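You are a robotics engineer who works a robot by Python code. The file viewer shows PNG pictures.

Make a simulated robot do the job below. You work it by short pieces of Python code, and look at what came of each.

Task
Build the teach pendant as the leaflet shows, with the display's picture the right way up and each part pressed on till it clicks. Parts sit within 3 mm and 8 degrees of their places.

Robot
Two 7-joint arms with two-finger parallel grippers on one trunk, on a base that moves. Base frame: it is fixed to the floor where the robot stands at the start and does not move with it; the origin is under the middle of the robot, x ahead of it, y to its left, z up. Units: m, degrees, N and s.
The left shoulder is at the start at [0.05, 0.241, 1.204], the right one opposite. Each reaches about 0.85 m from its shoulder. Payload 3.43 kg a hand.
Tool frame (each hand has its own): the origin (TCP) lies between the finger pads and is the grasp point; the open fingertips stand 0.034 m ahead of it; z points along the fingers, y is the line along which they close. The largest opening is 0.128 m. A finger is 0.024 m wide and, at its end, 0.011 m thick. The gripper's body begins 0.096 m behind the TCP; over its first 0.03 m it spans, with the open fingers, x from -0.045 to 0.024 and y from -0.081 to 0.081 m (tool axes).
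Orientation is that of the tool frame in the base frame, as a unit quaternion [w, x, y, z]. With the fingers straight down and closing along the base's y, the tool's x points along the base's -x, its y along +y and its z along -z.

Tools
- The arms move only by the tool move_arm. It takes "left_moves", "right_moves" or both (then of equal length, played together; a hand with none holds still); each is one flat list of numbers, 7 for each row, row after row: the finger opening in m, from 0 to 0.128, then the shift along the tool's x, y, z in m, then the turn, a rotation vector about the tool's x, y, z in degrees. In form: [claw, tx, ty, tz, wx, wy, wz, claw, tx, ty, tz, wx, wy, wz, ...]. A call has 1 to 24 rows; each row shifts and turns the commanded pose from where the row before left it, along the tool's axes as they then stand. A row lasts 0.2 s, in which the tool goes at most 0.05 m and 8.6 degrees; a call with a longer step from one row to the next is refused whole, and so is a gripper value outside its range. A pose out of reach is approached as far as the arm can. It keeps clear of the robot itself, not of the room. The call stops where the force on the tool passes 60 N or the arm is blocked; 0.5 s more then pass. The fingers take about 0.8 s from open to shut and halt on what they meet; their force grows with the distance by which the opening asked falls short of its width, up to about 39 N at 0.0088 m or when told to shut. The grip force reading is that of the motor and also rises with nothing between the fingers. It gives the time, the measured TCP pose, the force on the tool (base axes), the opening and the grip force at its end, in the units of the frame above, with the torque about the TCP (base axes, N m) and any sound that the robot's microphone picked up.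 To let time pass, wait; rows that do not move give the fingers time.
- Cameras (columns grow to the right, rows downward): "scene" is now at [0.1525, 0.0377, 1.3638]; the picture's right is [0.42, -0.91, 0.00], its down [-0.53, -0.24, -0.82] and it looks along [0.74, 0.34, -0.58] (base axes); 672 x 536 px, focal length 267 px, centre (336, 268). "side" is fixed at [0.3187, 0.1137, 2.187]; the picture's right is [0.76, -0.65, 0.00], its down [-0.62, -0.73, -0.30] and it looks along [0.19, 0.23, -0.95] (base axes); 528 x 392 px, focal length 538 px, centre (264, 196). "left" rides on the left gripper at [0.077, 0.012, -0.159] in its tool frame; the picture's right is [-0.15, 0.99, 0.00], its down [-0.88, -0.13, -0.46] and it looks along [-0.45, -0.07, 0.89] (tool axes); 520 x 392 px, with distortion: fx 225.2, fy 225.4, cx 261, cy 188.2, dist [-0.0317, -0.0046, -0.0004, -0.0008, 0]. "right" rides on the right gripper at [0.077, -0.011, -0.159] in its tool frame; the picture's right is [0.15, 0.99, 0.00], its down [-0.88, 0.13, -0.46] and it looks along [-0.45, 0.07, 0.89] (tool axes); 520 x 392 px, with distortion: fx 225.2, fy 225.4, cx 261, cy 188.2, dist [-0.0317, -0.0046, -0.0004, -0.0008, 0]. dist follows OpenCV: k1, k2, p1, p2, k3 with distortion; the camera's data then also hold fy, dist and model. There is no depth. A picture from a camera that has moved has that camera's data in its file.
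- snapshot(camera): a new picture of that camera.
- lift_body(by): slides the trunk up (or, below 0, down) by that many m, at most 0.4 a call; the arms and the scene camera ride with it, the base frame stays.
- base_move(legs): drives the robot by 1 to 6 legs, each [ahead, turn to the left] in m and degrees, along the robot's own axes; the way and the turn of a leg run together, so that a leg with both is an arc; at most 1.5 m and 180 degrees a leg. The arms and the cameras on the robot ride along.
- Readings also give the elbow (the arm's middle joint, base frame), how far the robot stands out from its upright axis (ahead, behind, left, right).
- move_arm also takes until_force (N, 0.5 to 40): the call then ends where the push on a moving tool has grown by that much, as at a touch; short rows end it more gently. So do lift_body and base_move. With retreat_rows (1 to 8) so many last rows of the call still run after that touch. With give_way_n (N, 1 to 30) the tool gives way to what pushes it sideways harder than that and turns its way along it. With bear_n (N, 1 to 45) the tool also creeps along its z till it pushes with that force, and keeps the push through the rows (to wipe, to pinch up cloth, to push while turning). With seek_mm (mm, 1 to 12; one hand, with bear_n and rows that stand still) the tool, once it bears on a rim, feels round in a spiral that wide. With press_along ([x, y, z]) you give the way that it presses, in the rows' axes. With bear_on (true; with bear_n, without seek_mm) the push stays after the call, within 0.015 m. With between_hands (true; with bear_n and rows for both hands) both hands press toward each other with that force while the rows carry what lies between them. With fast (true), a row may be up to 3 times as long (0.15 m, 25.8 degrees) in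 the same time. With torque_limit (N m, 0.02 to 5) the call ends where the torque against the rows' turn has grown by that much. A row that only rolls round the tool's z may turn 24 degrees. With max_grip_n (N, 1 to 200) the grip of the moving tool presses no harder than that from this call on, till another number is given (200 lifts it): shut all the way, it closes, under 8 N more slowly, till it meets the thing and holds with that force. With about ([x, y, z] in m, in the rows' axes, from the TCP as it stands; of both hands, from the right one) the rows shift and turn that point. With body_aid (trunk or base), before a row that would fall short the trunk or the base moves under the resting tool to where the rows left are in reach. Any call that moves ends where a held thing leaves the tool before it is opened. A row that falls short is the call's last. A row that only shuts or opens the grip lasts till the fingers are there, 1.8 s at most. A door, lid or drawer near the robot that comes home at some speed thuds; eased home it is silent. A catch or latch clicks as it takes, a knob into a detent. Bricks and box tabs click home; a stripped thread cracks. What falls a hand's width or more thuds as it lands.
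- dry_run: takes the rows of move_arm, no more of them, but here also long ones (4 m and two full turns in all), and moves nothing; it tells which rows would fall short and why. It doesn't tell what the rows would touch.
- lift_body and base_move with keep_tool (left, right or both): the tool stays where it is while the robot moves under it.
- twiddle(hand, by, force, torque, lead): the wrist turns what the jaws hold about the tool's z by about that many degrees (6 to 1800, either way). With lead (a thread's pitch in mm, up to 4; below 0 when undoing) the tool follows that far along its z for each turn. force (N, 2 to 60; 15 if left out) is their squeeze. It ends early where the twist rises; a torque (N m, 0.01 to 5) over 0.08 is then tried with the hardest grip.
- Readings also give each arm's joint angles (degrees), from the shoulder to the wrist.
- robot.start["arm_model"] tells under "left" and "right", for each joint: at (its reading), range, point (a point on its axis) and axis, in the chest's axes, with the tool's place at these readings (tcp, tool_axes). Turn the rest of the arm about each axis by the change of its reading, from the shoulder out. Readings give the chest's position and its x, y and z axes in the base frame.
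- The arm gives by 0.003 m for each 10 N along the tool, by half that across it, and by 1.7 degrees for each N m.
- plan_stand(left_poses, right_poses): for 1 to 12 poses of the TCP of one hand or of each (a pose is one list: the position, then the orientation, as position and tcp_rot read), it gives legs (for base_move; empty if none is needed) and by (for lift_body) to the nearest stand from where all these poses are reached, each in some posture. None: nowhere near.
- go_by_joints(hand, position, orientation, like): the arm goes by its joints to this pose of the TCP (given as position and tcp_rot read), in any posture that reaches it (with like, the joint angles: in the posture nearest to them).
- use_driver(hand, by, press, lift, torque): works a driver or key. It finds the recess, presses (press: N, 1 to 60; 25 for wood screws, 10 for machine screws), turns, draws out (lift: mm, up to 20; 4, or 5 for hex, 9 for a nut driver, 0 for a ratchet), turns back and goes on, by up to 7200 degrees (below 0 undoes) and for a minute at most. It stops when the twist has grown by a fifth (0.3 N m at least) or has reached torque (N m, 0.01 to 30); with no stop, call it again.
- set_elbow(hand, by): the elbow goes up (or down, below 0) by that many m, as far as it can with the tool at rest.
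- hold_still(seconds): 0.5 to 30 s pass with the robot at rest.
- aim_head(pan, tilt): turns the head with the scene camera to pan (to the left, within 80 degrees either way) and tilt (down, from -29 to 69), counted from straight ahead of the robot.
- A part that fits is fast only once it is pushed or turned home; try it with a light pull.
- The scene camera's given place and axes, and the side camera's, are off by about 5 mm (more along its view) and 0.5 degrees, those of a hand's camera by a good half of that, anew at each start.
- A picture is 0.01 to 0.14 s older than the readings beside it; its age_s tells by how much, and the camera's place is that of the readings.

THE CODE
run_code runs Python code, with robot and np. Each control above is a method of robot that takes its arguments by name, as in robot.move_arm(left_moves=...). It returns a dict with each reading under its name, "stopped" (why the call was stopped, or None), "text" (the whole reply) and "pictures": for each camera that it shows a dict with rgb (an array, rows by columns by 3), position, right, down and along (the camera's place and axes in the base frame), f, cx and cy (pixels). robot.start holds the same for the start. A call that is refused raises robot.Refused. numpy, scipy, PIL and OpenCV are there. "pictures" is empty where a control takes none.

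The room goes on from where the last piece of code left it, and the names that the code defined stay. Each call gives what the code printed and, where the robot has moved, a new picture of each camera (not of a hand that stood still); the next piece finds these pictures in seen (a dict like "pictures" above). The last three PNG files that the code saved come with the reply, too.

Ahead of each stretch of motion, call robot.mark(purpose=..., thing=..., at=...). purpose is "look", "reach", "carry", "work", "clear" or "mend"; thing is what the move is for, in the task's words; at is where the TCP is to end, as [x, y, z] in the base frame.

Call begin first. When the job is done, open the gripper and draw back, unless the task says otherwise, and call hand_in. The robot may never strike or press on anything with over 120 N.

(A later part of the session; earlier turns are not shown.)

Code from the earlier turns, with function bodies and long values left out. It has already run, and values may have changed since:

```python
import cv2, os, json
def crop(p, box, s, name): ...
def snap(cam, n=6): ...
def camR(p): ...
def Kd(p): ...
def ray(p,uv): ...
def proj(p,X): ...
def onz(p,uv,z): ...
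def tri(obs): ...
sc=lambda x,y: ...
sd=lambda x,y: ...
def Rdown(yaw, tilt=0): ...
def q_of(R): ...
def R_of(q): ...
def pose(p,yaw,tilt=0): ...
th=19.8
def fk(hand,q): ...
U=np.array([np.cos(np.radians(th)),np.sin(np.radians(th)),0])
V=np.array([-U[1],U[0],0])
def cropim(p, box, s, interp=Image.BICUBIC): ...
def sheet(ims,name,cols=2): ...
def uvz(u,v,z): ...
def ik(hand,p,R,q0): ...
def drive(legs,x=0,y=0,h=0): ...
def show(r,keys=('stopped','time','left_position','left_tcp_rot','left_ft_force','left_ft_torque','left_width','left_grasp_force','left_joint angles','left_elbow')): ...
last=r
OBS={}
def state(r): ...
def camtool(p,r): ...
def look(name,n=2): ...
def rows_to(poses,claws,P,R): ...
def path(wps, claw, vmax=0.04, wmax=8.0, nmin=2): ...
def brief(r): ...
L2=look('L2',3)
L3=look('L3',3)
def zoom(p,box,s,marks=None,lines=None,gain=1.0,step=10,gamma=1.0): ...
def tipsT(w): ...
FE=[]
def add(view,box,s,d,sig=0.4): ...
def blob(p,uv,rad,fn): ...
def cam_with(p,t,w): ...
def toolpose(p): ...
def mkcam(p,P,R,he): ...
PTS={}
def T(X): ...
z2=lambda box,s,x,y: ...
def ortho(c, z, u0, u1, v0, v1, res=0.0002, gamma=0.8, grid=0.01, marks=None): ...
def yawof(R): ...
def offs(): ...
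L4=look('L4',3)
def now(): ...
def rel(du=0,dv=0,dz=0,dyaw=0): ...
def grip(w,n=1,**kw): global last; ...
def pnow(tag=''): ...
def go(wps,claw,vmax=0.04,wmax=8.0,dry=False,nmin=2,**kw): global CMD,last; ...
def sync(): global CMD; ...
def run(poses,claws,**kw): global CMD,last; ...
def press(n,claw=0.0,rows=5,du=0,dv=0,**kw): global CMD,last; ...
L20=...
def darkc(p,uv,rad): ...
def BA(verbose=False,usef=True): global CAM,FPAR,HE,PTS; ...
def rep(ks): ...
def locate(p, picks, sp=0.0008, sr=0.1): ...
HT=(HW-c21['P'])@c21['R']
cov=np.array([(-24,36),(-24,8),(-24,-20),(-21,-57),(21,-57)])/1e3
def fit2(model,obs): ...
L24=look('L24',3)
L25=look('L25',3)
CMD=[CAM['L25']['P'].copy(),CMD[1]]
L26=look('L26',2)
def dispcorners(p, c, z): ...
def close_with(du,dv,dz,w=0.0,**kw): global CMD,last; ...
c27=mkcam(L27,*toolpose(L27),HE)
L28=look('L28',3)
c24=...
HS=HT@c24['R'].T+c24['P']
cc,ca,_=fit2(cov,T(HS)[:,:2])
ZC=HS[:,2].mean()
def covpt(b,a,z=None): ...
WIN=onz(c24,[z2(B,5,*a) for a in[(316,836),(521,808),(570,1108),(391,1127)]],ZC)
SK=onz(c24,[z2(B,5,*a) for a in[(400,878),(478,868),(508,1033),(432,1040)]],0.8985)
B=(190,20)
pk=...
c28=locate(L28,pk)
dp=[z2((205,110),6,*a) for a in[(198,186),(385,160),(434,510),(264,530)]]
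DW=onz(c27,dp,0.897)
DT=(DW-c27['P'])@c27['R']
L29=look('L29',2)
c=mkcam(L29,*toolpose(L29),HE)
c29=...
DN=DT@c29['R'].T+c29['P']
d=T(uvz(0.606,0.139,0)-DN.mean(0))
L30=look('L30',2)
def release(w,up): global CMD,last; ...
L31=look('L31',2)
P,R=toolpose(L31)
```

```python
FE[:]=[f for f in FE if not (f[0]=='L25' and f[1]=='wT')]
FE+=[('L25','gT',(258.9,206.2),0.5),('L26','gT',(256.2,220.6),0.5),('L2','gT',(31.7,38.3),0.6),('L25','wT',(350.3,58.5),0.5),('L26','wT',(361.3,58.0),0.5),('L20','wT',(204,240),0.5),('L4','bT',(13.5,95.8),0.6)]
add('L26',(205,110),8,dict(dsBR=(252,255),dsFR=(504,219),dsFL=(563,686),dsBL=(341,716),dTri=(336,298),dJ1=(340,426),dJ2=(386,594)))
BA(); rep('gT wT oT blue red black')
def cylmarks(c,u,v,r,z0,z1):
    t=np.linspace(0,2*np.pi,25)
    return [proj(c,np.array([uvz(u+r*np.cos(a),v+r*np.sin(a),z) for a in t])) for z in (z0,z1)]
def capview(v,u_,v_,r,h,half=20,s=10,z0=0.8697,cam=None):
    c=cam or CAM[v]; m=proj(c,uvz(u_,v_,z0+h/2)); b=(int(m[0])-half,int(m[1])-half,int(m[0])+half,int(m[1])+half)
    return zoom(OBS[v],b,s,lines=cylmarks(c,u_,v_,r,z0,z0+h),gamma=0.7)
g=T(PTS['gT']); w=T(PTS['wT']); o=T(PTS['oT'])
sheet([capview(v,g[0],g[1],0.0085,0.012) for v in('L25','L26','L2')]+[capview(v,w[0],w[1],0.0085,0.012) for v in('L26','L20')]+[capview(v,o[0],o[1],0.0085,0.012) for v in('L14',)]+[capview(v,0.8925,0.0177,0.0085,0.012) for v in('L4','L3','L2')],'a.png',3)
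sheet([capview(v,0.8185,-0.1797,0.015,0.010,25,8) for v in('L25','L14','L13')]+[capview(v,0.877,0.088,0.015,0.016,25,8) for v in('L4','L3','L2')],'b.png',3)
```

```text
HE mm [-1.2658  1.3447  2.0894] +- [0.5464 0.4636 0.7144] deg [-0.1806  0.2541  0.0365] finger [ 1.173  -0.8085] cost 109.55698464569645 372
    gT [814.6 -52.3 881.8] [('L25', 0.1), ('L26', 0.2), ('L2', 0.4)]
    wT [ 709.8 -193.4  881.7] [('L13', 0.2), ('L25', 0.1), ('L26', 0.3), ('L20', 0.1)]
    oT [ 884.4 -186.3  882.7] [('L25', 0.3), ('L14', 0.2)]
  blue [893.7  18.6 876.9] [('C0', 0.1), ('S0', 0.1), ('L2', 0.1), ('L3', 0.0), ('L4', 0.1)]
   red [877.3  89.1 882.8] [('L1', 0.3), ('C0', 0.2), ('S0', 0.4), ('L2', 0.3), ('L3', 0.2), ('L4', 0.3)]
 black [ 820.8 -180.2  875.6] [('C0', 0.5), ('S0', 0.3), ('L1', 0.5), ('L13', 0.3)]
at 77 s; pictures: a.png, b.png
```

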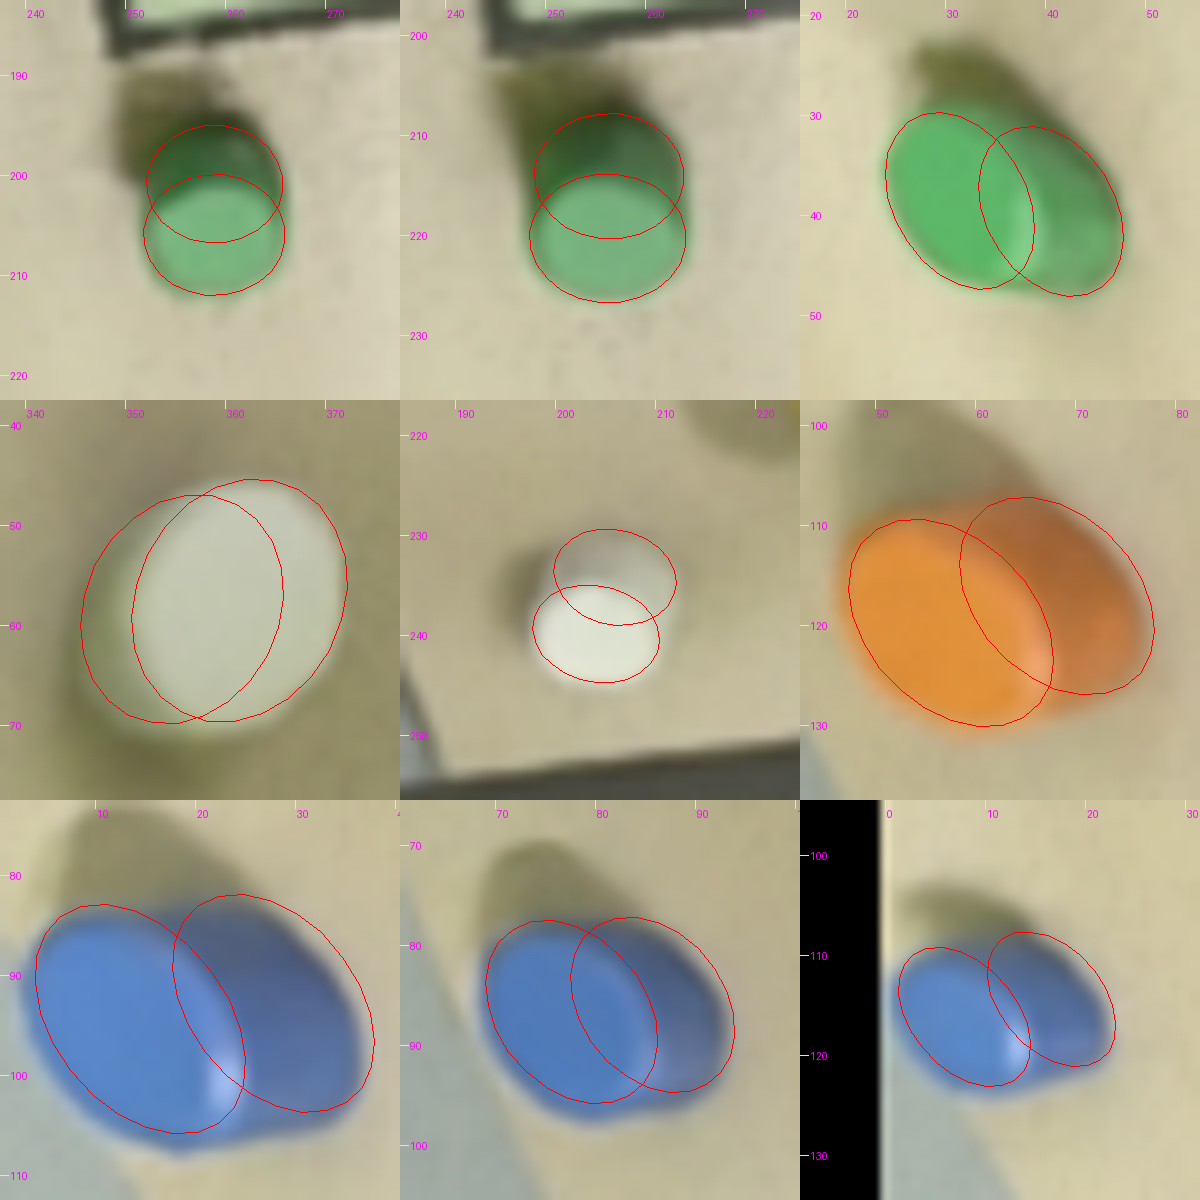

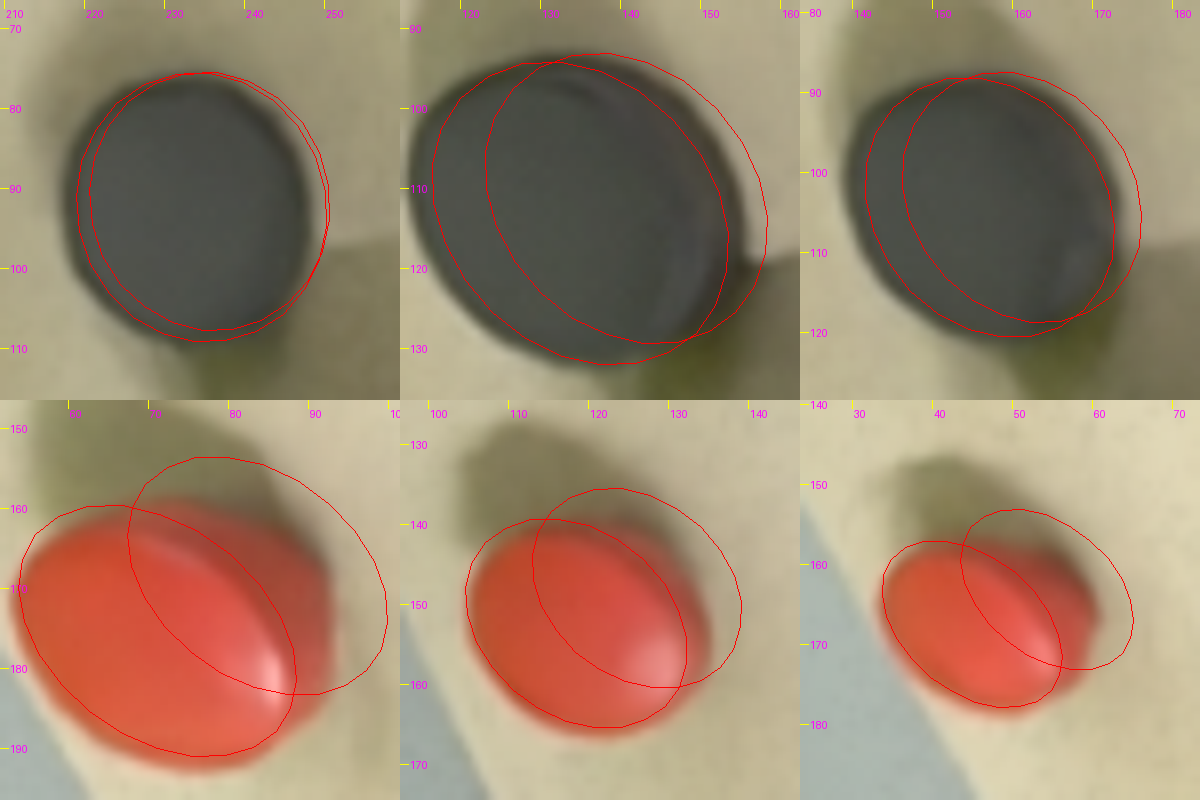

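```python
Rw=Rdown(th+90.3)
def reach_cap(thing,u_,v_,zt,w,w0,zup=0.975):
    global CMD
    P=now()[0]; CMD=[P.copy(),CMD[1]]
    robot.mark(purpose='reach',thing=thing,at=[float(a) for a in uvz(u_,v_,zt)])
    tgt=uvz(u_,v_,zt); p0=P.copy(); p0[2]=zup-0.008; mid=(P+tgt)/2; mid[2]=zup+0.003; above=tgt.copy(); above[2]=0.94
    poses,claws=path([(p0,Rw),(mid,Rw),(above,Rw),(tgt,Rw)],w,vmax=0.037)
    claws=[w0 if i<3 else w for i in range(len(poses))]
    rows=rows_to(poses,claws,*CMD); txt=robot.dry_run(left_moves=rows)['text']
    if 'every row is in reach' not in txt: print(txt); return None
    return run(poses,claws)
def capfit(p,c,u_,v_,z0,h,r,name=None,s=12,half=22):
    m=proj(c,uvz(u_,v_,z0+h/2)); b=(int(m[0])-half,int(m[1])-half,int(m[0])+half,int(m[1])+half)
    return zoom(p,b,s,lines=cylmarks(c,u_,v_,r,z0,z0+h),gamma=0.7,marks=proj(c,uvz(u_,v_,z0+h)),step=5)
reach_cap('green cap',0.8146,-0.0523,0.9085,0.03,0.044)
L32=look('L32',2); c32=mkcam(L32,*toolpose(L32),HE); print(T(c32['P'])*1e3,yawof(c32['R']))
capfit(L32,c32,0.8146,-0.0523,0.8697,0.012,0.00875,s=14,half=30).save('a.png')
```

```text
t 79.7 stopped None uvz [ 0.8134 -0.0514  0.9135] cmd [ 0.8146 -0.0523  0.9085] yaw-th 90.40 zaxis [-0.0006 -0.0044 -1.    ] 
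  F [-0.8, 0.1, 0.2] T [0.04, -0.03, 0.0] w 0.03 g 0.0 q [48.4, 69.2, -45.3, 86.7, -103.7, 94.1, -52.3] chest z 1.2044 ["left joints allow a turn about the tool's z of: [120.0, -230.0]"]
[813.8 -52.4 912.4] 90.38194859664937
at 80 s; pictures: scene, left, side, a.png
```

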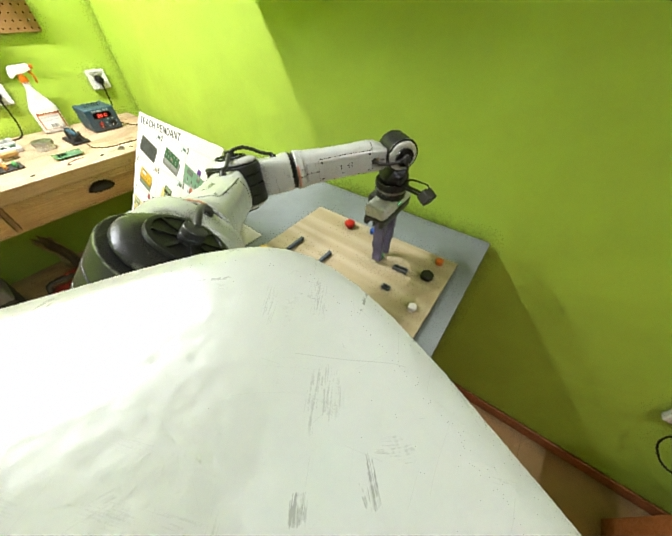

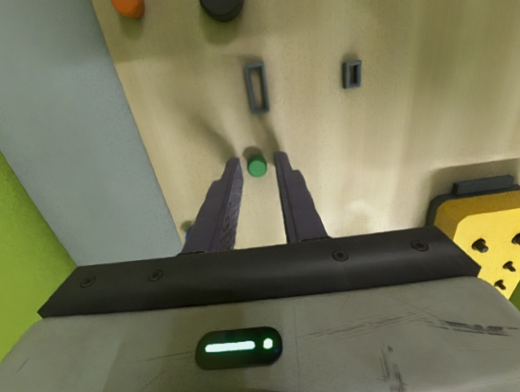

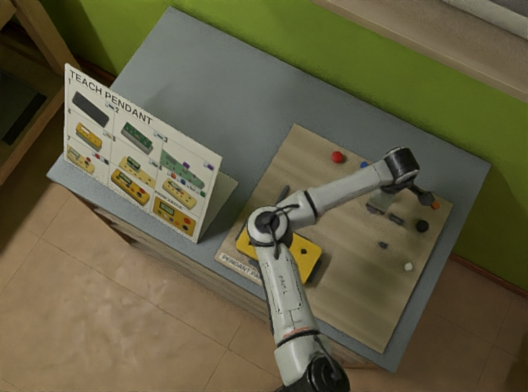

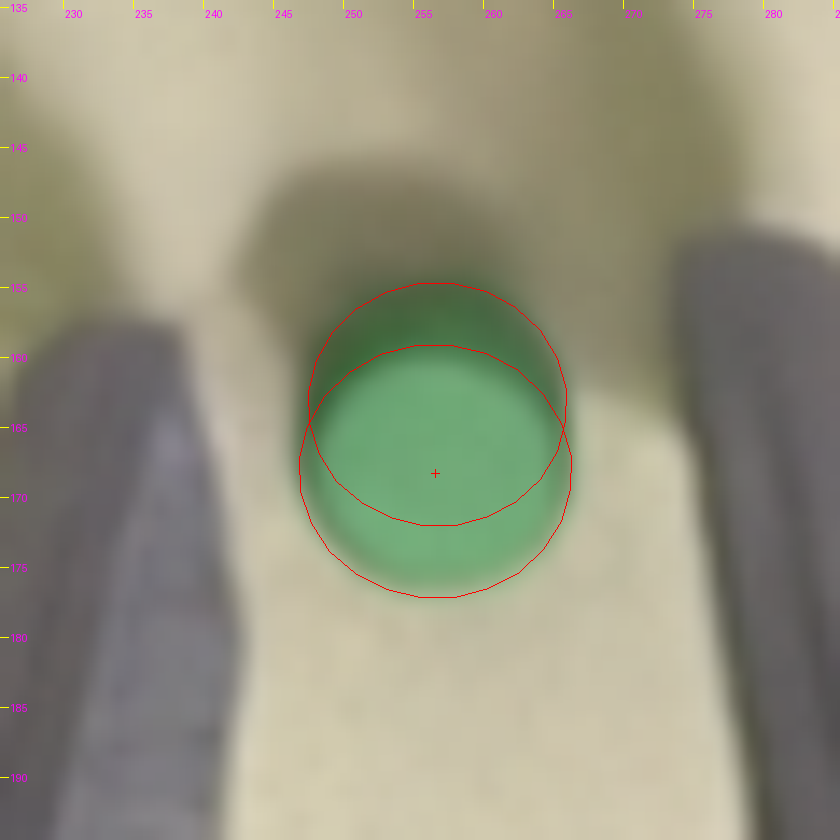

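```python
def take(c,u_,v_,zt,w,**kw):
    global last,CMD
    d=uvz(u_,v_,zt)-(c['P']+c['R'][:,2]*0.03*np.array([1,1,0])); dt=CMD[1].T@d
    rows=[w]+list(map(float,dt*0.6))+[0,0,0]+[w]+list(map(float,dt*0.4))+[0,0,0]+[0.0,0,0,0,0,0,0]
    last=robot.move_arm(left_moves=rows,**kw); CMD[0]=CMD[0]+d; brief(last)
def carry(thing,tgt,zup=0.985,zseat=0.946):
    global CMD
    P=now()[0]; CMD=[P.copy(),CMD[1]]
    robot.mark(purpose='carry',thing=thing,at=[float(tgt[0]),float(tgt[1]),zseat])
    p0=P.copy(); p0[2]+=0.035; mid=(P+tgt)/2; mid[2]=zup; ab=tgt.copy(); ab[2]=zup-0.008
    poses,claws=path([(p0,Rw),(mid,Rw),(ab,Rw),(tgt,Rw)],0.0,vmax=0.037)
    return run(poses,claws)
take(c32,0.8146,-0.0523,0.9064,0.026)
L33=look('L33',2); c33=mkcam(L33,*toolpose(L33),HE); print(T(c33['P'])*1e3,yawof(c33['R']))
assert 0.012<last['left_width']<0.02
carry('green cap',covpt(-24,64,0.963))
L34=look('L34',3); c34=mkcam(L34,*toolpose(L34),HE); print(T(c34['P'])*1e3,yawof(c34['R']))
sheet([capfit(L33,c33,0.8146,-0.0523,0.8697,0.012,0.00875,s=12,half=25),zoom(L34,(231,139,281,189),12,gamma=0.7,step=5)],'a.png')
zoom(L34,(150,0,340,230),5,gamma=0.7).save('b.png')
```

```text
t 80.9 stopped None uvz [ 0.8138 -0.0503  0.9057] cmd [ 0.8155 -0.0521  0.9025] yaw-th 90.40 zaxis [-0.0023 -0.0033 -1.    ] 
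  F [0.3, -0.4, -0.1] T [0.01, 0.0, 0.01] w 0.0168 g 39.2 q [47.9, 69.0, -45.6, 86.1, -104.0, 93.2, -52.8] chest z 1.2044 ["left joints allow a turn about the tool's z of: [120.0, -230.0]"]
[814.6 -51.1 905.2] 90.29769817359048
t 84.1 stopped None uvz [0.5621 0.1693 0.9615] cmd [0.5637 0.1664 0.963 ] yaw-th 90.40 zaxis [-0.0023 -0.0033 -1.    ] 
  F [0.0, -0.3, 0.7] T [0.0, -0.01, -0.02] w 0.0168 g 39.4 q [52.3, 136.9, -81.9, 119.4, -73.9, 61.3, -83.5] chest z 1.2047 ["left joints allow a turn about the tool's z of: [90.0, -300.0]"]
[563.  169.  959.7] 90.33265685066667
at 84 s; pictures: scene, left, side, a.png, b.png
```

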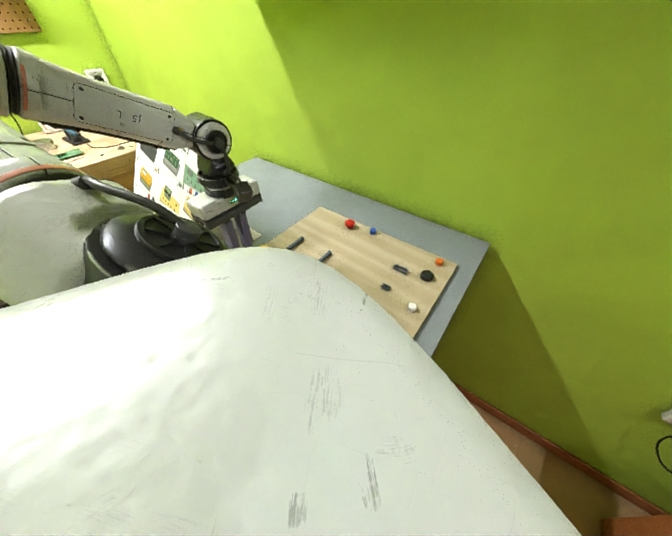

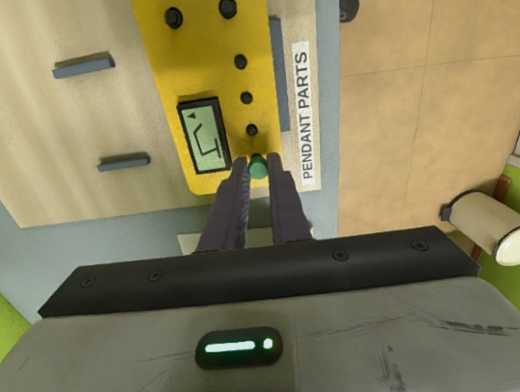

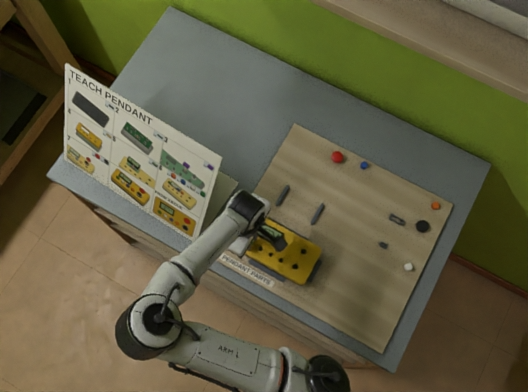

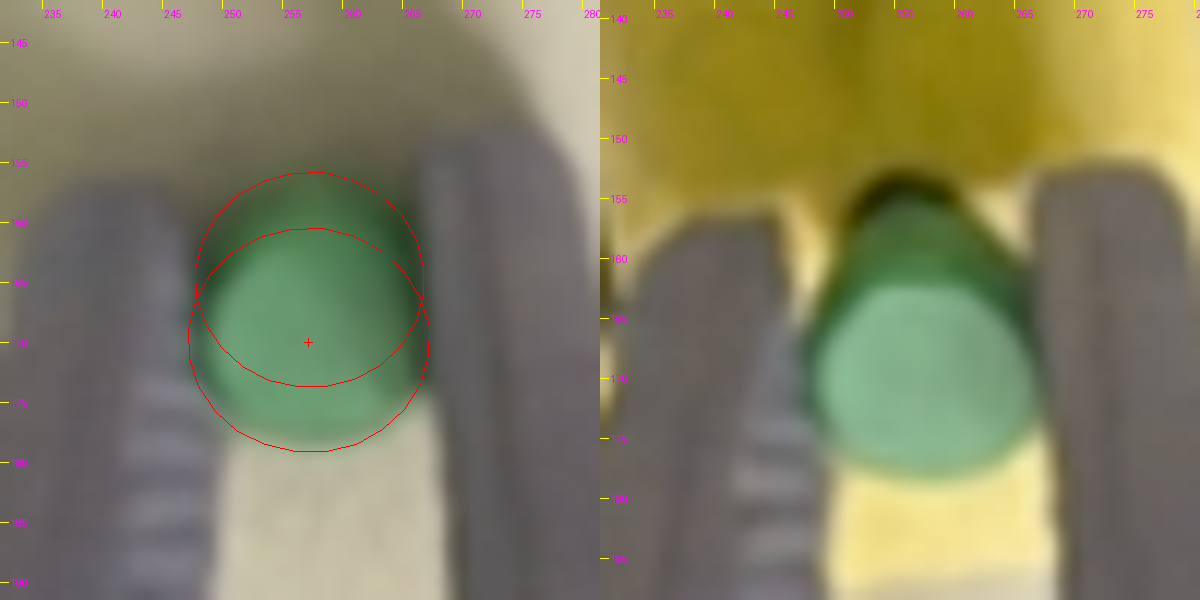

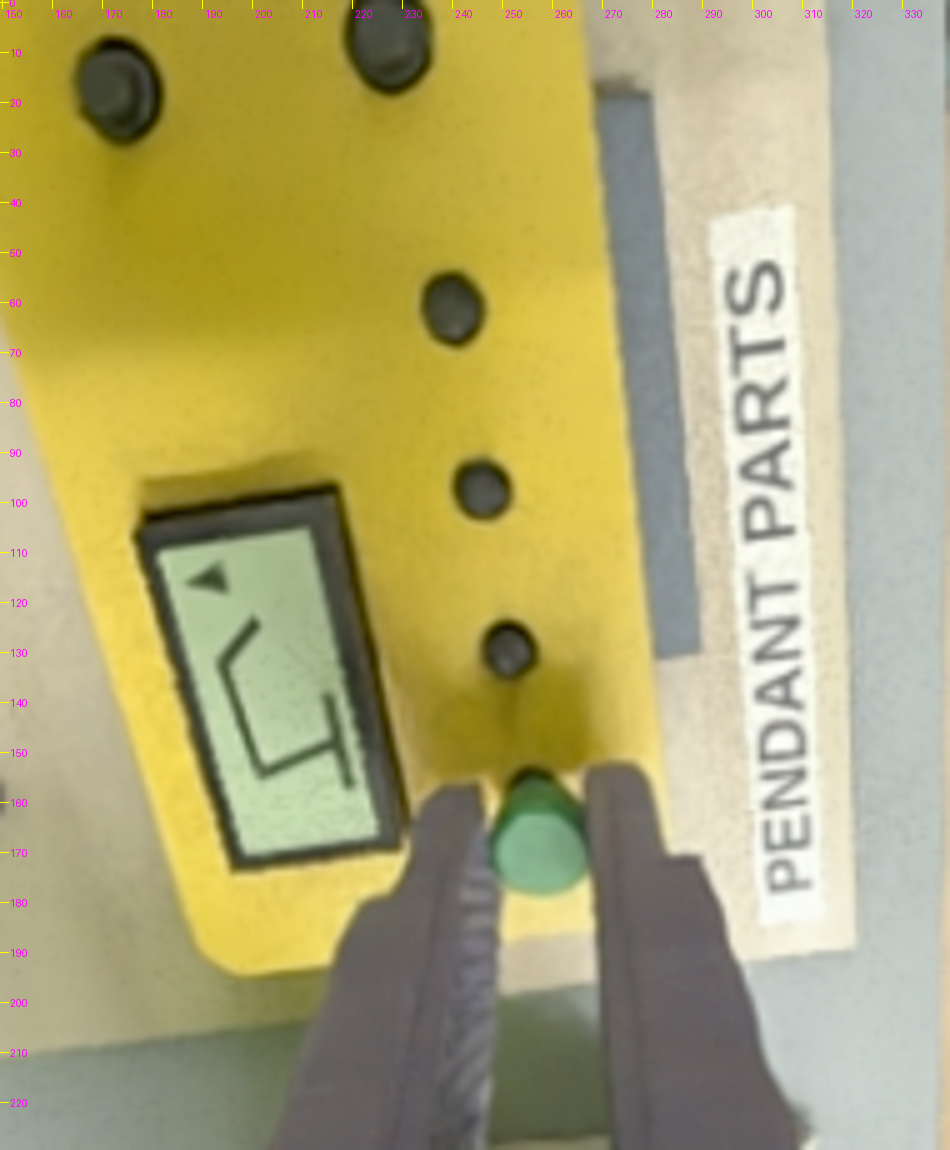

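```python
FREE={'s1':(-24,64),'s2':(-24,36),'s3':(-24,8),'s4':(-24,-20),'sK':(-21,-57),'sE':(21,-57)}
def holepicks(p,c,keys):
    out=[]
    for k in keys:
        b,a=FREE[k]; big=k in('sK','sE'); X=covpt(b,a); uv=proj(c,X)
        rad=(0.0095 if big else 0.0072)*225/np.linalg.norm((X-c['position'])@camR(c)[:,2])
        if uv[1]<rad+3: continue
        out.append((X,darkc(p,uv,rad),0.6 if big else 0.35))
    return out
c31=mkcam(L31,*toolpose(L31),HE); c31=locate(L31,holepicks(L31,c31,['s2','s3','s4','sK','sE']))
B=(150,0)
c34=locate(L34,holepicks(L34,c34,['s2','s3','s4'])+[(PTS['labFR'],z2(B,5,795,205),0.8),(PTS['labBR'],z2(B,5,708,222),0.8),(PTS['matFL'],z2(B,5,857,946),0.8),(PTS['nestF1'],z2(B,5,650,92),0.8),(PTS['nestF2'],z2(B,5,702,653),0.8)])
DS=np.array([tri([(c31,z2((190,20),5,*a)),(c34,z2(B,5,*b))])[0] for a,b in [((241,604),(155,551)),((396,582),(309,526)),((436,872),(381,834)),((295,892),(244,857)),((290,632),(211,580))]]); print(T(DS)*1e3)
ZD=DS[:,2].mean()
def patchpick(p,c,ref,X,hu,hv,sig):
    uu=np.arange(-hu,hu,0.0004); vv=np.arange(-hv,hv,0.0004); G=X+uu[:,None,None]*U+vv[None,:,None]*V
    def w(cam,img):
        m=proj(cam,G.reshape(-1,3)).reshape(len(uu),len(vv),2).astype(np.float32)
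        return cv2.remap(cv2.cvtColor(img,cv2.COLOR_RGB2GRAY).astype(np.float32),m[...,0],m[...,1],cv2.INTER_CUBIC)
    A=w(ref,ref['rgb']); Bm=w(c,p['rgb']); M=np.eye(2,3,dtype=np.float32)
    cc_,M=cv2.findTransformECC(A,Bm,M,cv2.MOTION_TRANSLATION,(3,100,1e-5),None,7)
    return (X,proj(c,X+M[1,2]*0.0004*U+M[0,2]*0.0004*V),sig),cc_
def capT(c,uv,zt):
    # cap top's centre in the tool frame, from its pixel and its known depth along the tool
    ct=mkcam(L3,np.zeros(3),np.eye(3),HE); return onz(ct,uv,zt)
CT=capT(c34,(257.8,170.3),c33['P'][2]-0.8817); CT[2]+=0.012; print('cap foot in tool',CT*1e3)
foot=c34['P']+c34['R']@CT; print(T(foot)*1e3,T(covpt(-24,64))*1e3)
```

```text
locate shift [-0.4  0.2  0.6] res [0.7  0.25 0.21 0.12 0.45] P [606.5 139.7 946. ] yaw 90.37 tilt [-0.3094 -0.3094]
locate shift [-0.5 -0.4 -0.8] res [0.73 0.32 0.14 0.33 0.88 0.82 0.82 0.42] P [562.5 168.6 959. ] yaw 90.30 tilt [-0.1776 -0.1719]
[[618.6 110.9 920.7]
 [592.8 111.  919.2]
 [592.2 166.2 919.1]
 [619.1 167.3 918.1]
 [611.5 117.2 918.2]]
cap foot in tool [ 0.7742  0.3882 35.5103]
[562.  167.7 923.5] [563.7 166.4 908.4]
at 84 s; pictures: none, as the robot has not moved
```

```python
DC=DS[:4].mean(0); DC[2]=0.919
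def where(name,keys):
    p=look(name,2); c=mkcam(p,*toolpose(p),HE); pk=holepicks(p,c,keys)
    for dv_ in(-0.012,0.012):
        X=DC+dv_*V
        try:
            a,q=patchpick(p,c,c34,X,0.015,0.016,0.3)
            if q>0.85: pk.append(a)
        except Exception as e: pass
    c=locate(p,pk); CAM_[name]=c; return c
CAM_={}
def off(c,key):
    foot=c['P']+c['R']@CT; d=T(covpt(*FREE[key])-foot); print('foot',T(foot)*1e3,'to go',d[:2]*1e3); return d
d=off(c34,'s1')
go([rel(d[0],d[1],-0.004)],0.0,vmax=0.003)
c=where('L35',['s2','s3','s4']); d=off(c,'s1')
assert np.hypot(d[0],d[1])<0.002
go([rel(d[0]*0.8,d[1]*0.8,-0.002),rel(d[0]*0.8,d[1]*0.8,-0.013)],0.0,vmax=0.0015,until_force=5)
c=where('L36',['s2','s3','s4']); d=off(c,'s1')
zoom(OBS['L36'],(170,80,310,210),7,gamma=0.7).save('a.png')
```

```text
foot [562.  167.7 923.5] to go [ 1.7 -1.3]
t 84.9 stopped None uvz [0.5645 0.1659 0.9579] cmd [0.5654 0.1651 0.959 ] yaw-th 90.40 zaxis [-0.0023 -0.0033 -1.    ] 
  F [-0.2, -0.5, 0.8] T [0.03, -0.02, 0.02] w 0.0168 g 38.8 q [53.1, 136.2, -82.0, 119.7, -74.8, 61.8, -82.3] chest z 1.2043 ["left joints allow a turn about the tool's z of: [90.0, -300.0]"]
locate shift [-0.4 -0.1 -0.6] res [0.99 0.22 0.24 0.15 0.16] P [564.4 165.2 956.3] yaw 90.31 tilt [-0.1833 -0.2349]
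foot [563.9 164.2 920.8] to go [-0.2  2.2]
Traceback (most recent call last):
  File "code57", line 18, in <module>
    assert np.hypot(d[0],d[1])<0.002
           ^^^^^^^^^^^^^^^^^^^^^^^^^
AssertionError
at 85 s; pictures: scene, left, side
```

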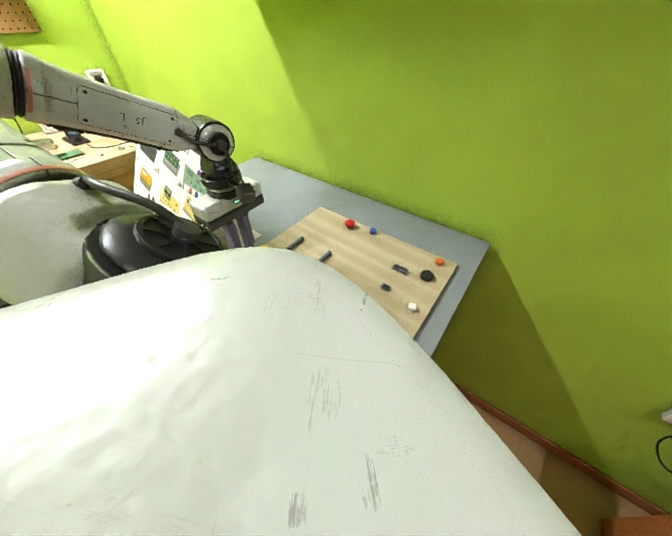

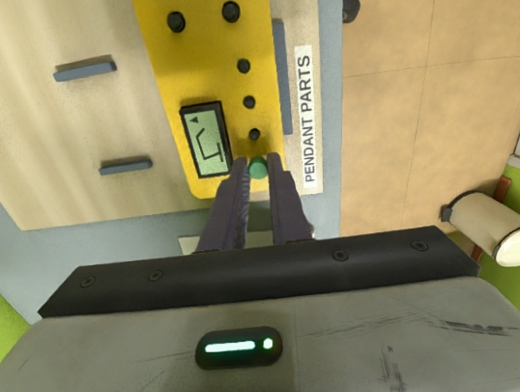

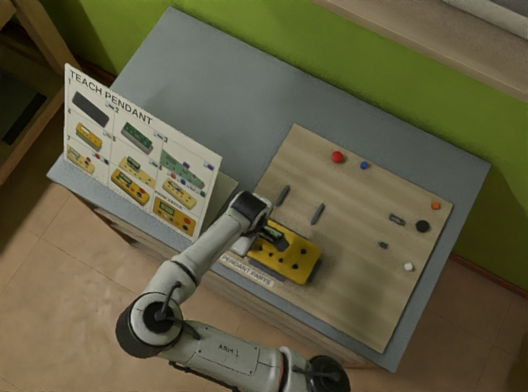

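```python
go([rel(0,0.0019,-0.003)],0.0,vmax=0.002)
c=where('L35b',['s2','s3','s4']); d=off(c,'s1')
assert np.hypot(d[0],d[1])<0.0015
go([rel(d[0]*0.6,d[1]*0.6,-0.001),rel(d[0]*0.6,d[1]*0.6,-0.012)],0.0,vmax=0.0015,until_force=5)
c=where('L36',['s2','s3','s4']); d=off(c,'s1')
zoom(OBS['L36'],(170,80,310,210),7,gamma=0.7).save('a.png')
```

```text
t 85.6 stopped None uvz [0.5654 0.1684 0.9556] cmd [0.5654 0.167  0.956 ] yaw-th 90.31 zaxis [-0.0023 -0.0033 -1.    ] 
  F [0.3, 0.3, 0.0] T [-0.01, 0.0, 0.01] w 0.0168 g 38.7 q [53.1, 135.8, -82.5, 119.2, -75.0, 61.4, -82.5] chest z 1.2044 ["left joints allow a turn about the tool's z of: [90.0, -310.0]"]
locate shift [-0.3 -0.3 -0.7] res [0.65 0.08 0.33 0.05 0.07] P [565.5 167.  953.5] yaw 90.26 tilt [-0.1662 -0.1662]
foot [565.  166.2 918. ] to go [-1.3  0.3]
t 88.1 stopped stopped in row 10 (left hand): the force on the tool changed by as much as was asked; the commanded pose now lies on the row's line, as far along as the tool got uvz [0.5647 0.1688 0.9469] cmd [0.5646 0.1672 0.9469] yaw-th 90.40 zaxis [-0.0023 -0.0033 -1.    ] 
  F [1.5, -0.1, 0.4] T [0.01, 0.04, -0.02] w 0.0168 g 38.9 q [52.9, 135.2, -83.7, 119.3, -75.9, 60.0, -82.1] chest z 1.2043 ["left joints allow a turn about the tool's z of: [90.0, -320.0]", "stopped in row 10 (left hand): the force on the tool changed by as much as was asked; the commanded pose now lies on the row's line, as far along as the tool got"]
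locate shift [-1.1 -0.2 -0.1] res [0.43 0.19 0.44 0.46 0.31] P [564.3 167.3 946.3] yaw 90.34 tilt [-0.2636 -0.1719]
foot [563.8 166.4 910.8] to go [-0.1  0.1]
at 88 s; pictures: scene, left, side, a.png
```

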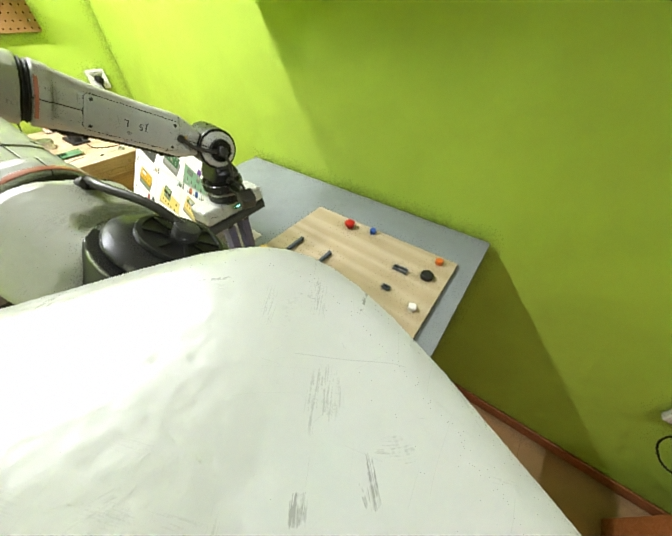

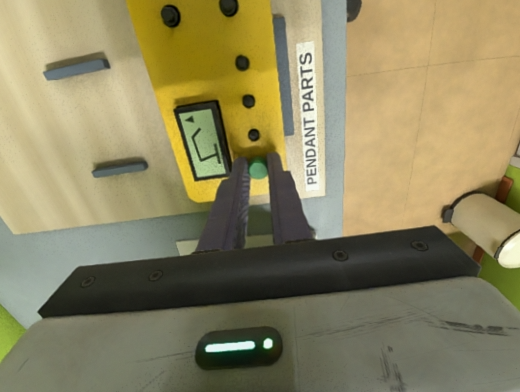

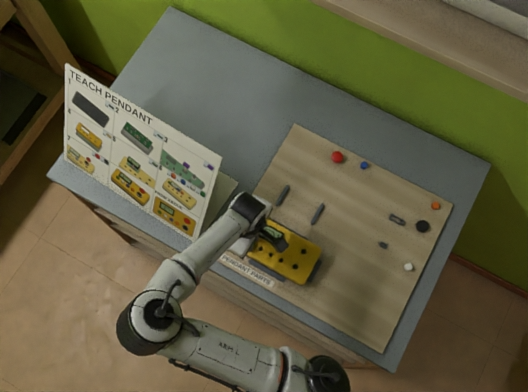

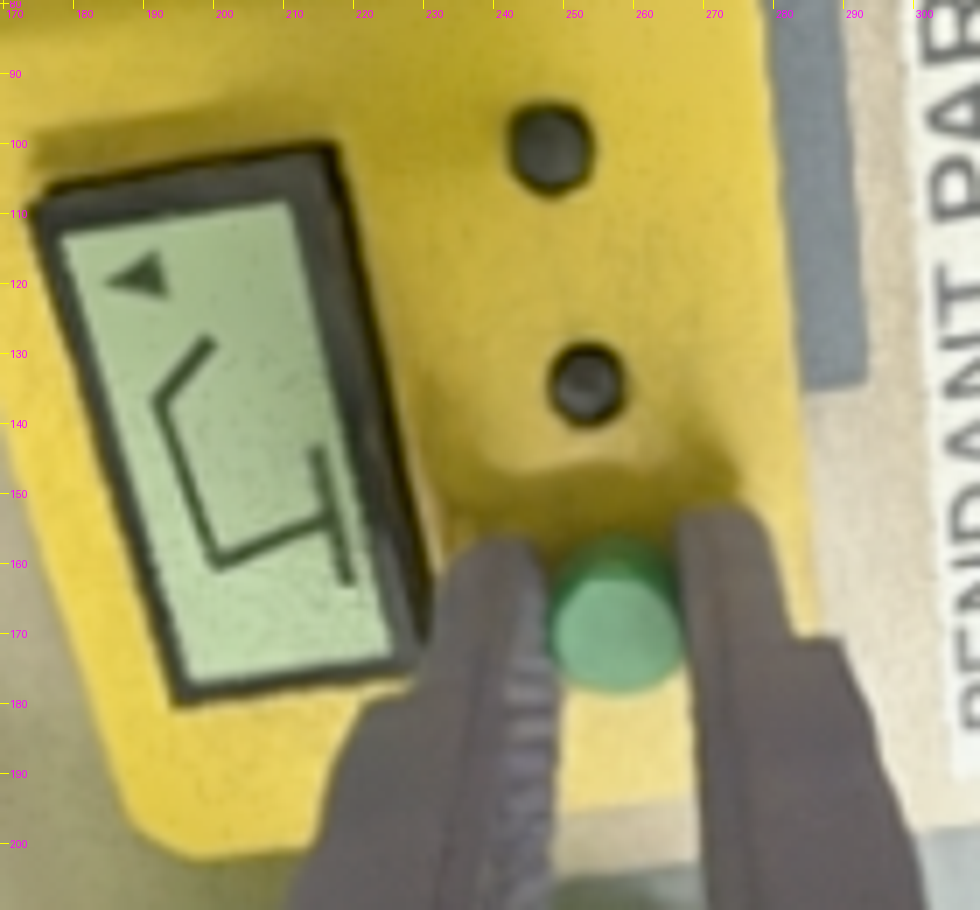

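```python
robot.mark(purpose='work',thing='green cap',at=[float(a) for a in covpt(-24,64,0.945)])
press(14,rows=4)
c=where('L37',['s2','s3','s4']); d=off(c,'s1')
zoom(OBS['L37'],(170,80,310,210),7,gamma=0.7).save('a.png')
```

```text
t 89.0 stopped None uvz [0.5647 0.167  0.9456] cmd [0.5646 0.1672 0.9416] yaw-th 90.40 zaxis [-0.0011 -0.0016 -1.    ] 
  F [-1.8, 0.3, 12.1] T [-0.02, 0.05, -0.02] w 0.0168 g 39.2 q [52.8, 134.9, -84.0, 119.1, -76.1, 59.7, -81.9] chest z 1.2031 ['left_mean force: [-2.19, 0.23, 10.78]', 'right_mean force: [0.04, -0.1, 0.14]', "left joints allow a turn about the tool's z of: [90.0, -330.0]", 'heard: snap']
locate shift [-0.6  0.4 -0.2] res [0.5  0.16 0.31 0.4  0.3 ] P [564.2 167.6 945. ] yaw 90.42 tilt [-0.1031 -0.1203]
foot [563.8 166.8 909.5] to go [-0.1 -0.3]
at 89 s; pictures: scene, side, a.png
```

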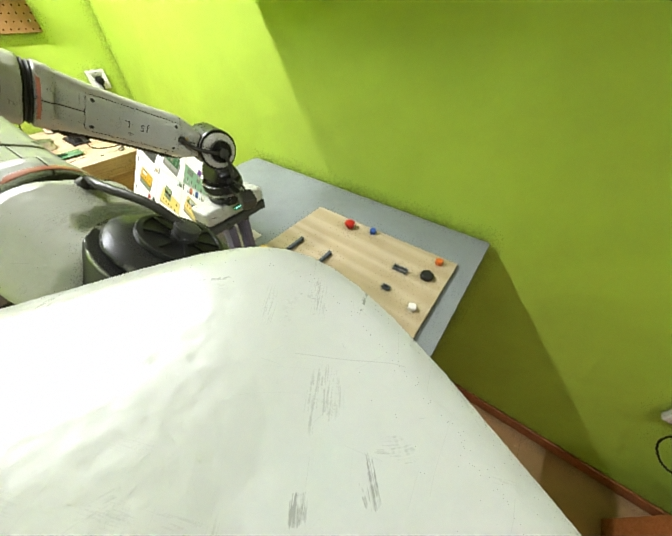

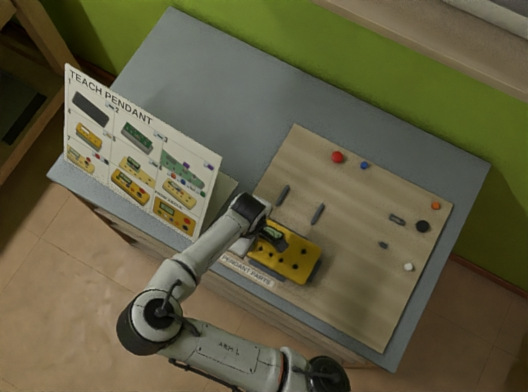

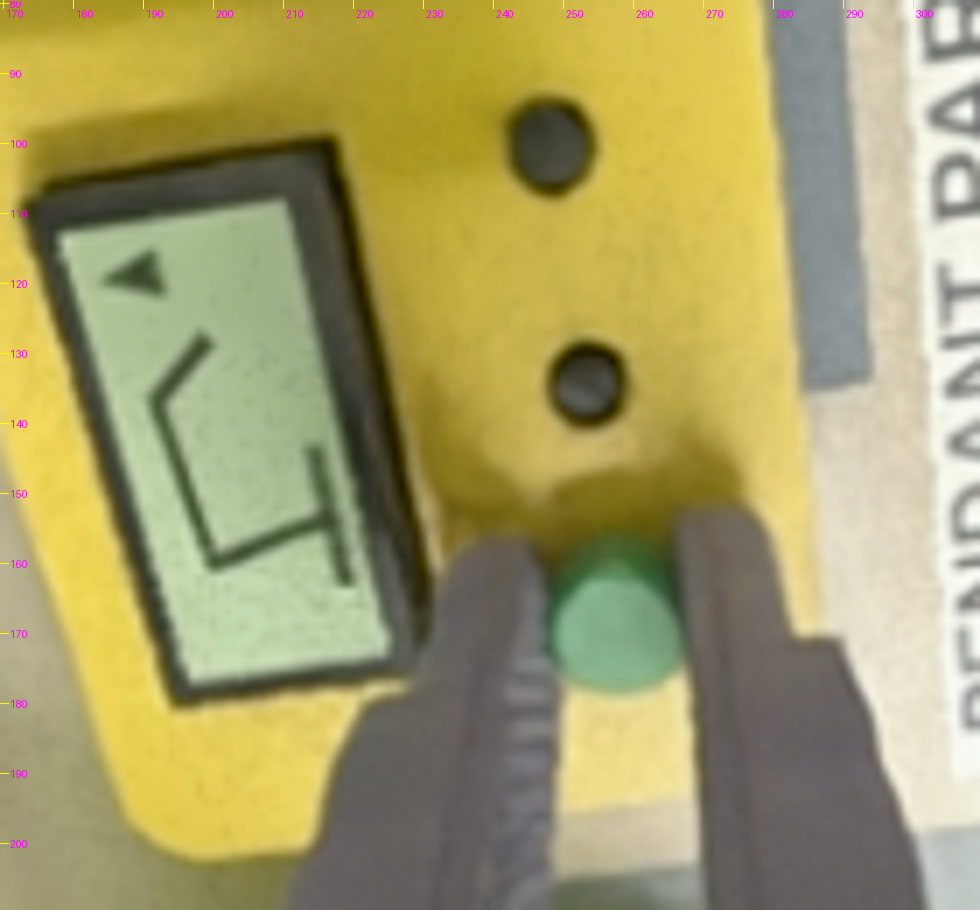

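```python
robot.mark(purpose='clear',thing='green cap',at=[float(a) for a in covpt(-24,64,0.97)])
release(0.0225,0.0045)
reach_cap('white cap',0.7098,-0.1933,0.910,0.03,0.0225)
L38=look('L38',2); c38=mkcam(L38,*toolpose(L38),HE); print(T(c38['P'])*1e3,yawof(c38['R']))
capfit(L38,c38,0.7098,-0.1933,0.8697,0.012,0.00875,s=14,half=30).save('a.png')
```

```text
t 90.0 stopped None uvz [0.5655 0.1666 0.9445] cmd [0.5646 0.1672 0.9461] yaw-th 90.40 zaxis [ 0.0005 -0.0028 -1.    ] 
  F [0.0, 0.4, 0.4] T [0.02, 0.02, 0.04] w 0.0226 g 0.0 q [52.8, 134.9, -84.0, 119.4, -76.1, 59.4, -81.8] chest z 1.2028 ["left joints allow a turn about the tool's z of: [90.0, -320.0]"]
t 93.5 stopped None uvz [ 0.7108 -0.1928  0.9105] cmd [ 0.7098 -0.1933  0.91  ] yaw-th 90.40 zaxis [ 0.0016 -0.0011 -1.    ] 
  F [0.4, -0.4, -0.1] T [-0.02, 0.0, 0.02] w 0.0299 g 0.1 q [47.5, 58.8, -47.9, 110.9, -108.0, 100.6, -21.3] chest z 1.2044 ["left joints allow a turn about the tool's z of: [150.0, -200.0]"]
[ 711.5 -193.6  910.3] 90.3255813919643
at 94 s; pictures: scene, left, side, a.png
```

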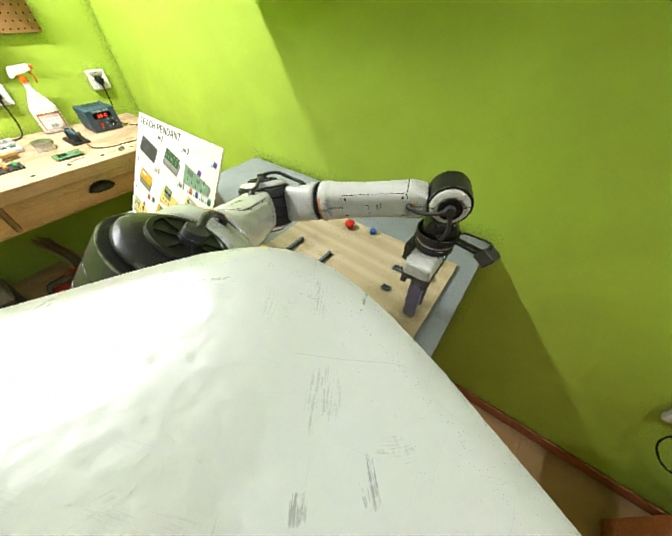

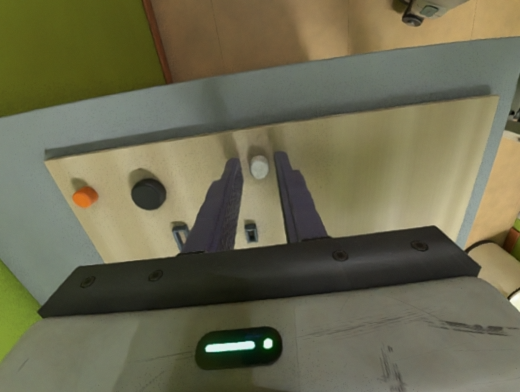

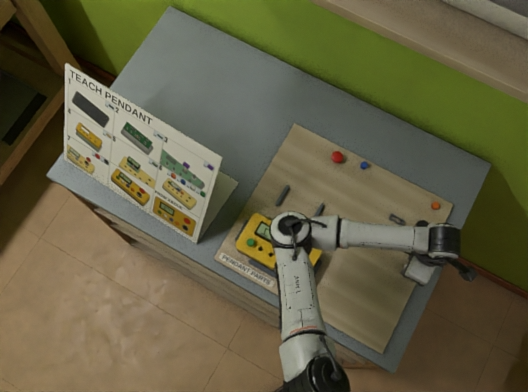

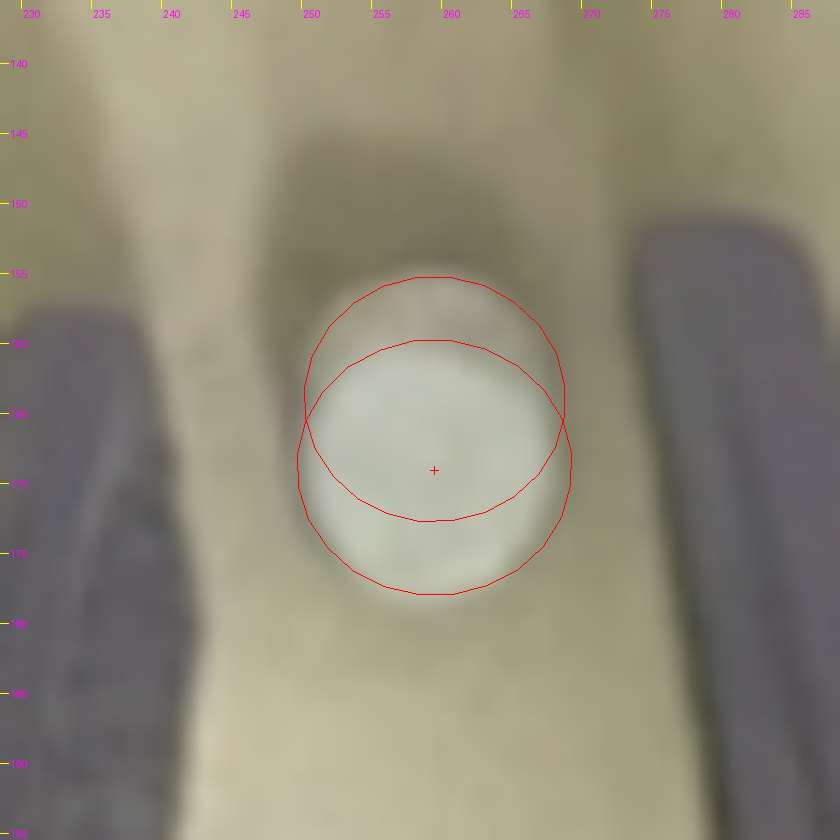

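```python
take(c38,0.7103,-0.193,0.9066,0.026)
L39=look('L39',2); c39=mkcam(L39,*toolpose(L39),HE); print(T(c39['P'])*1e3,yawof(c39['R']))
assert 0.012<last['left_width']<0.02
def carry(thing,tgt,zup=0.985,zseat=0.946):
    global CMD
    P=now()[0]; CMD=[P.copy(),CMD[1]]
    robot.mark(purpose='carry',thing=thing,at=[float(tgt[0]),float(tgt[1]),zseat])
    p0=P.copy(); p0[2]+=0.035; mid=(P+tgt)/2; mid[2]=zup; ab=tgt.copy(); ab[2]=zup-0.008; t1=tgt+[0,0,0.004]
    poses,claws=path([(p0,Rw),(mid,Rw),(ab,Rw),(t1,Rw)],0.0,vmax=0.037)
    poses+=[(tgt+[0,0,0.0015],Rw),(tgt,Rw)]; claws+=[0.0,0.0]
    return run(poses,claws)
carry('white cap',covpt(-24,36,0.961)+0.001*U)
c=where('L40',['s3','s4','sK','sE'])
sheet([capfit(L39,c39,0.7103,-0.193,0.8697,0.012,0.00875,s=12,half=25),zoom(OBS['L40'],(231,139,281,189),12,gamma=0.7,step=5)],'a.png')
```

```text
t 94.4 stopped None uvz [ 0.7085 -0.1922  0.9081] cmd [ 0.7086 -0.1926  0.9063] yaw-th 90.40 zaxis [ 0.0016 -0.0011 -1.    ] 
  F [0.4, 0.1, -0.7] T [0.01, -0.02, 0.01] w 0.017 g 39.3 q [46.9, 59.2, -48.0, 111.4, -108.2, 100.1, -21.1] chest z 1.2044 ["left joints allow a turn about the tool's z of: [150.0, -200.0]"]
[ 709.2 -192.7  907.6] 90.25588209723632
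t 98.2 stopped None uvz [0.564  0.1406 0.9596] cmd [0.5649 0.1384 0.961 ] yaw-th 90.24 zaxis [ 0.0016 -0.0011 -1.    ] 
  F [-0.5, 0.1, 0.3] T [0.0, -0.02, 0.0] w 0.017 g 38.7 q [53.9, 136.0, -80.3, 124.2, -76.9, 62.7, -76.6] chest z 1.2039 ["left joints allow a turn about the tool's z of: [90.0, -280.0]"]
locate shift [-0.1 -0.4 -0. ] res [0.66 0.19 0.06 0.26 0.57] P [564.  140.1 959.5] yaw 90.31 tilt [ 0.0573 -0.1948]
at 98 s; pictures: scene, left, side, a.png
```

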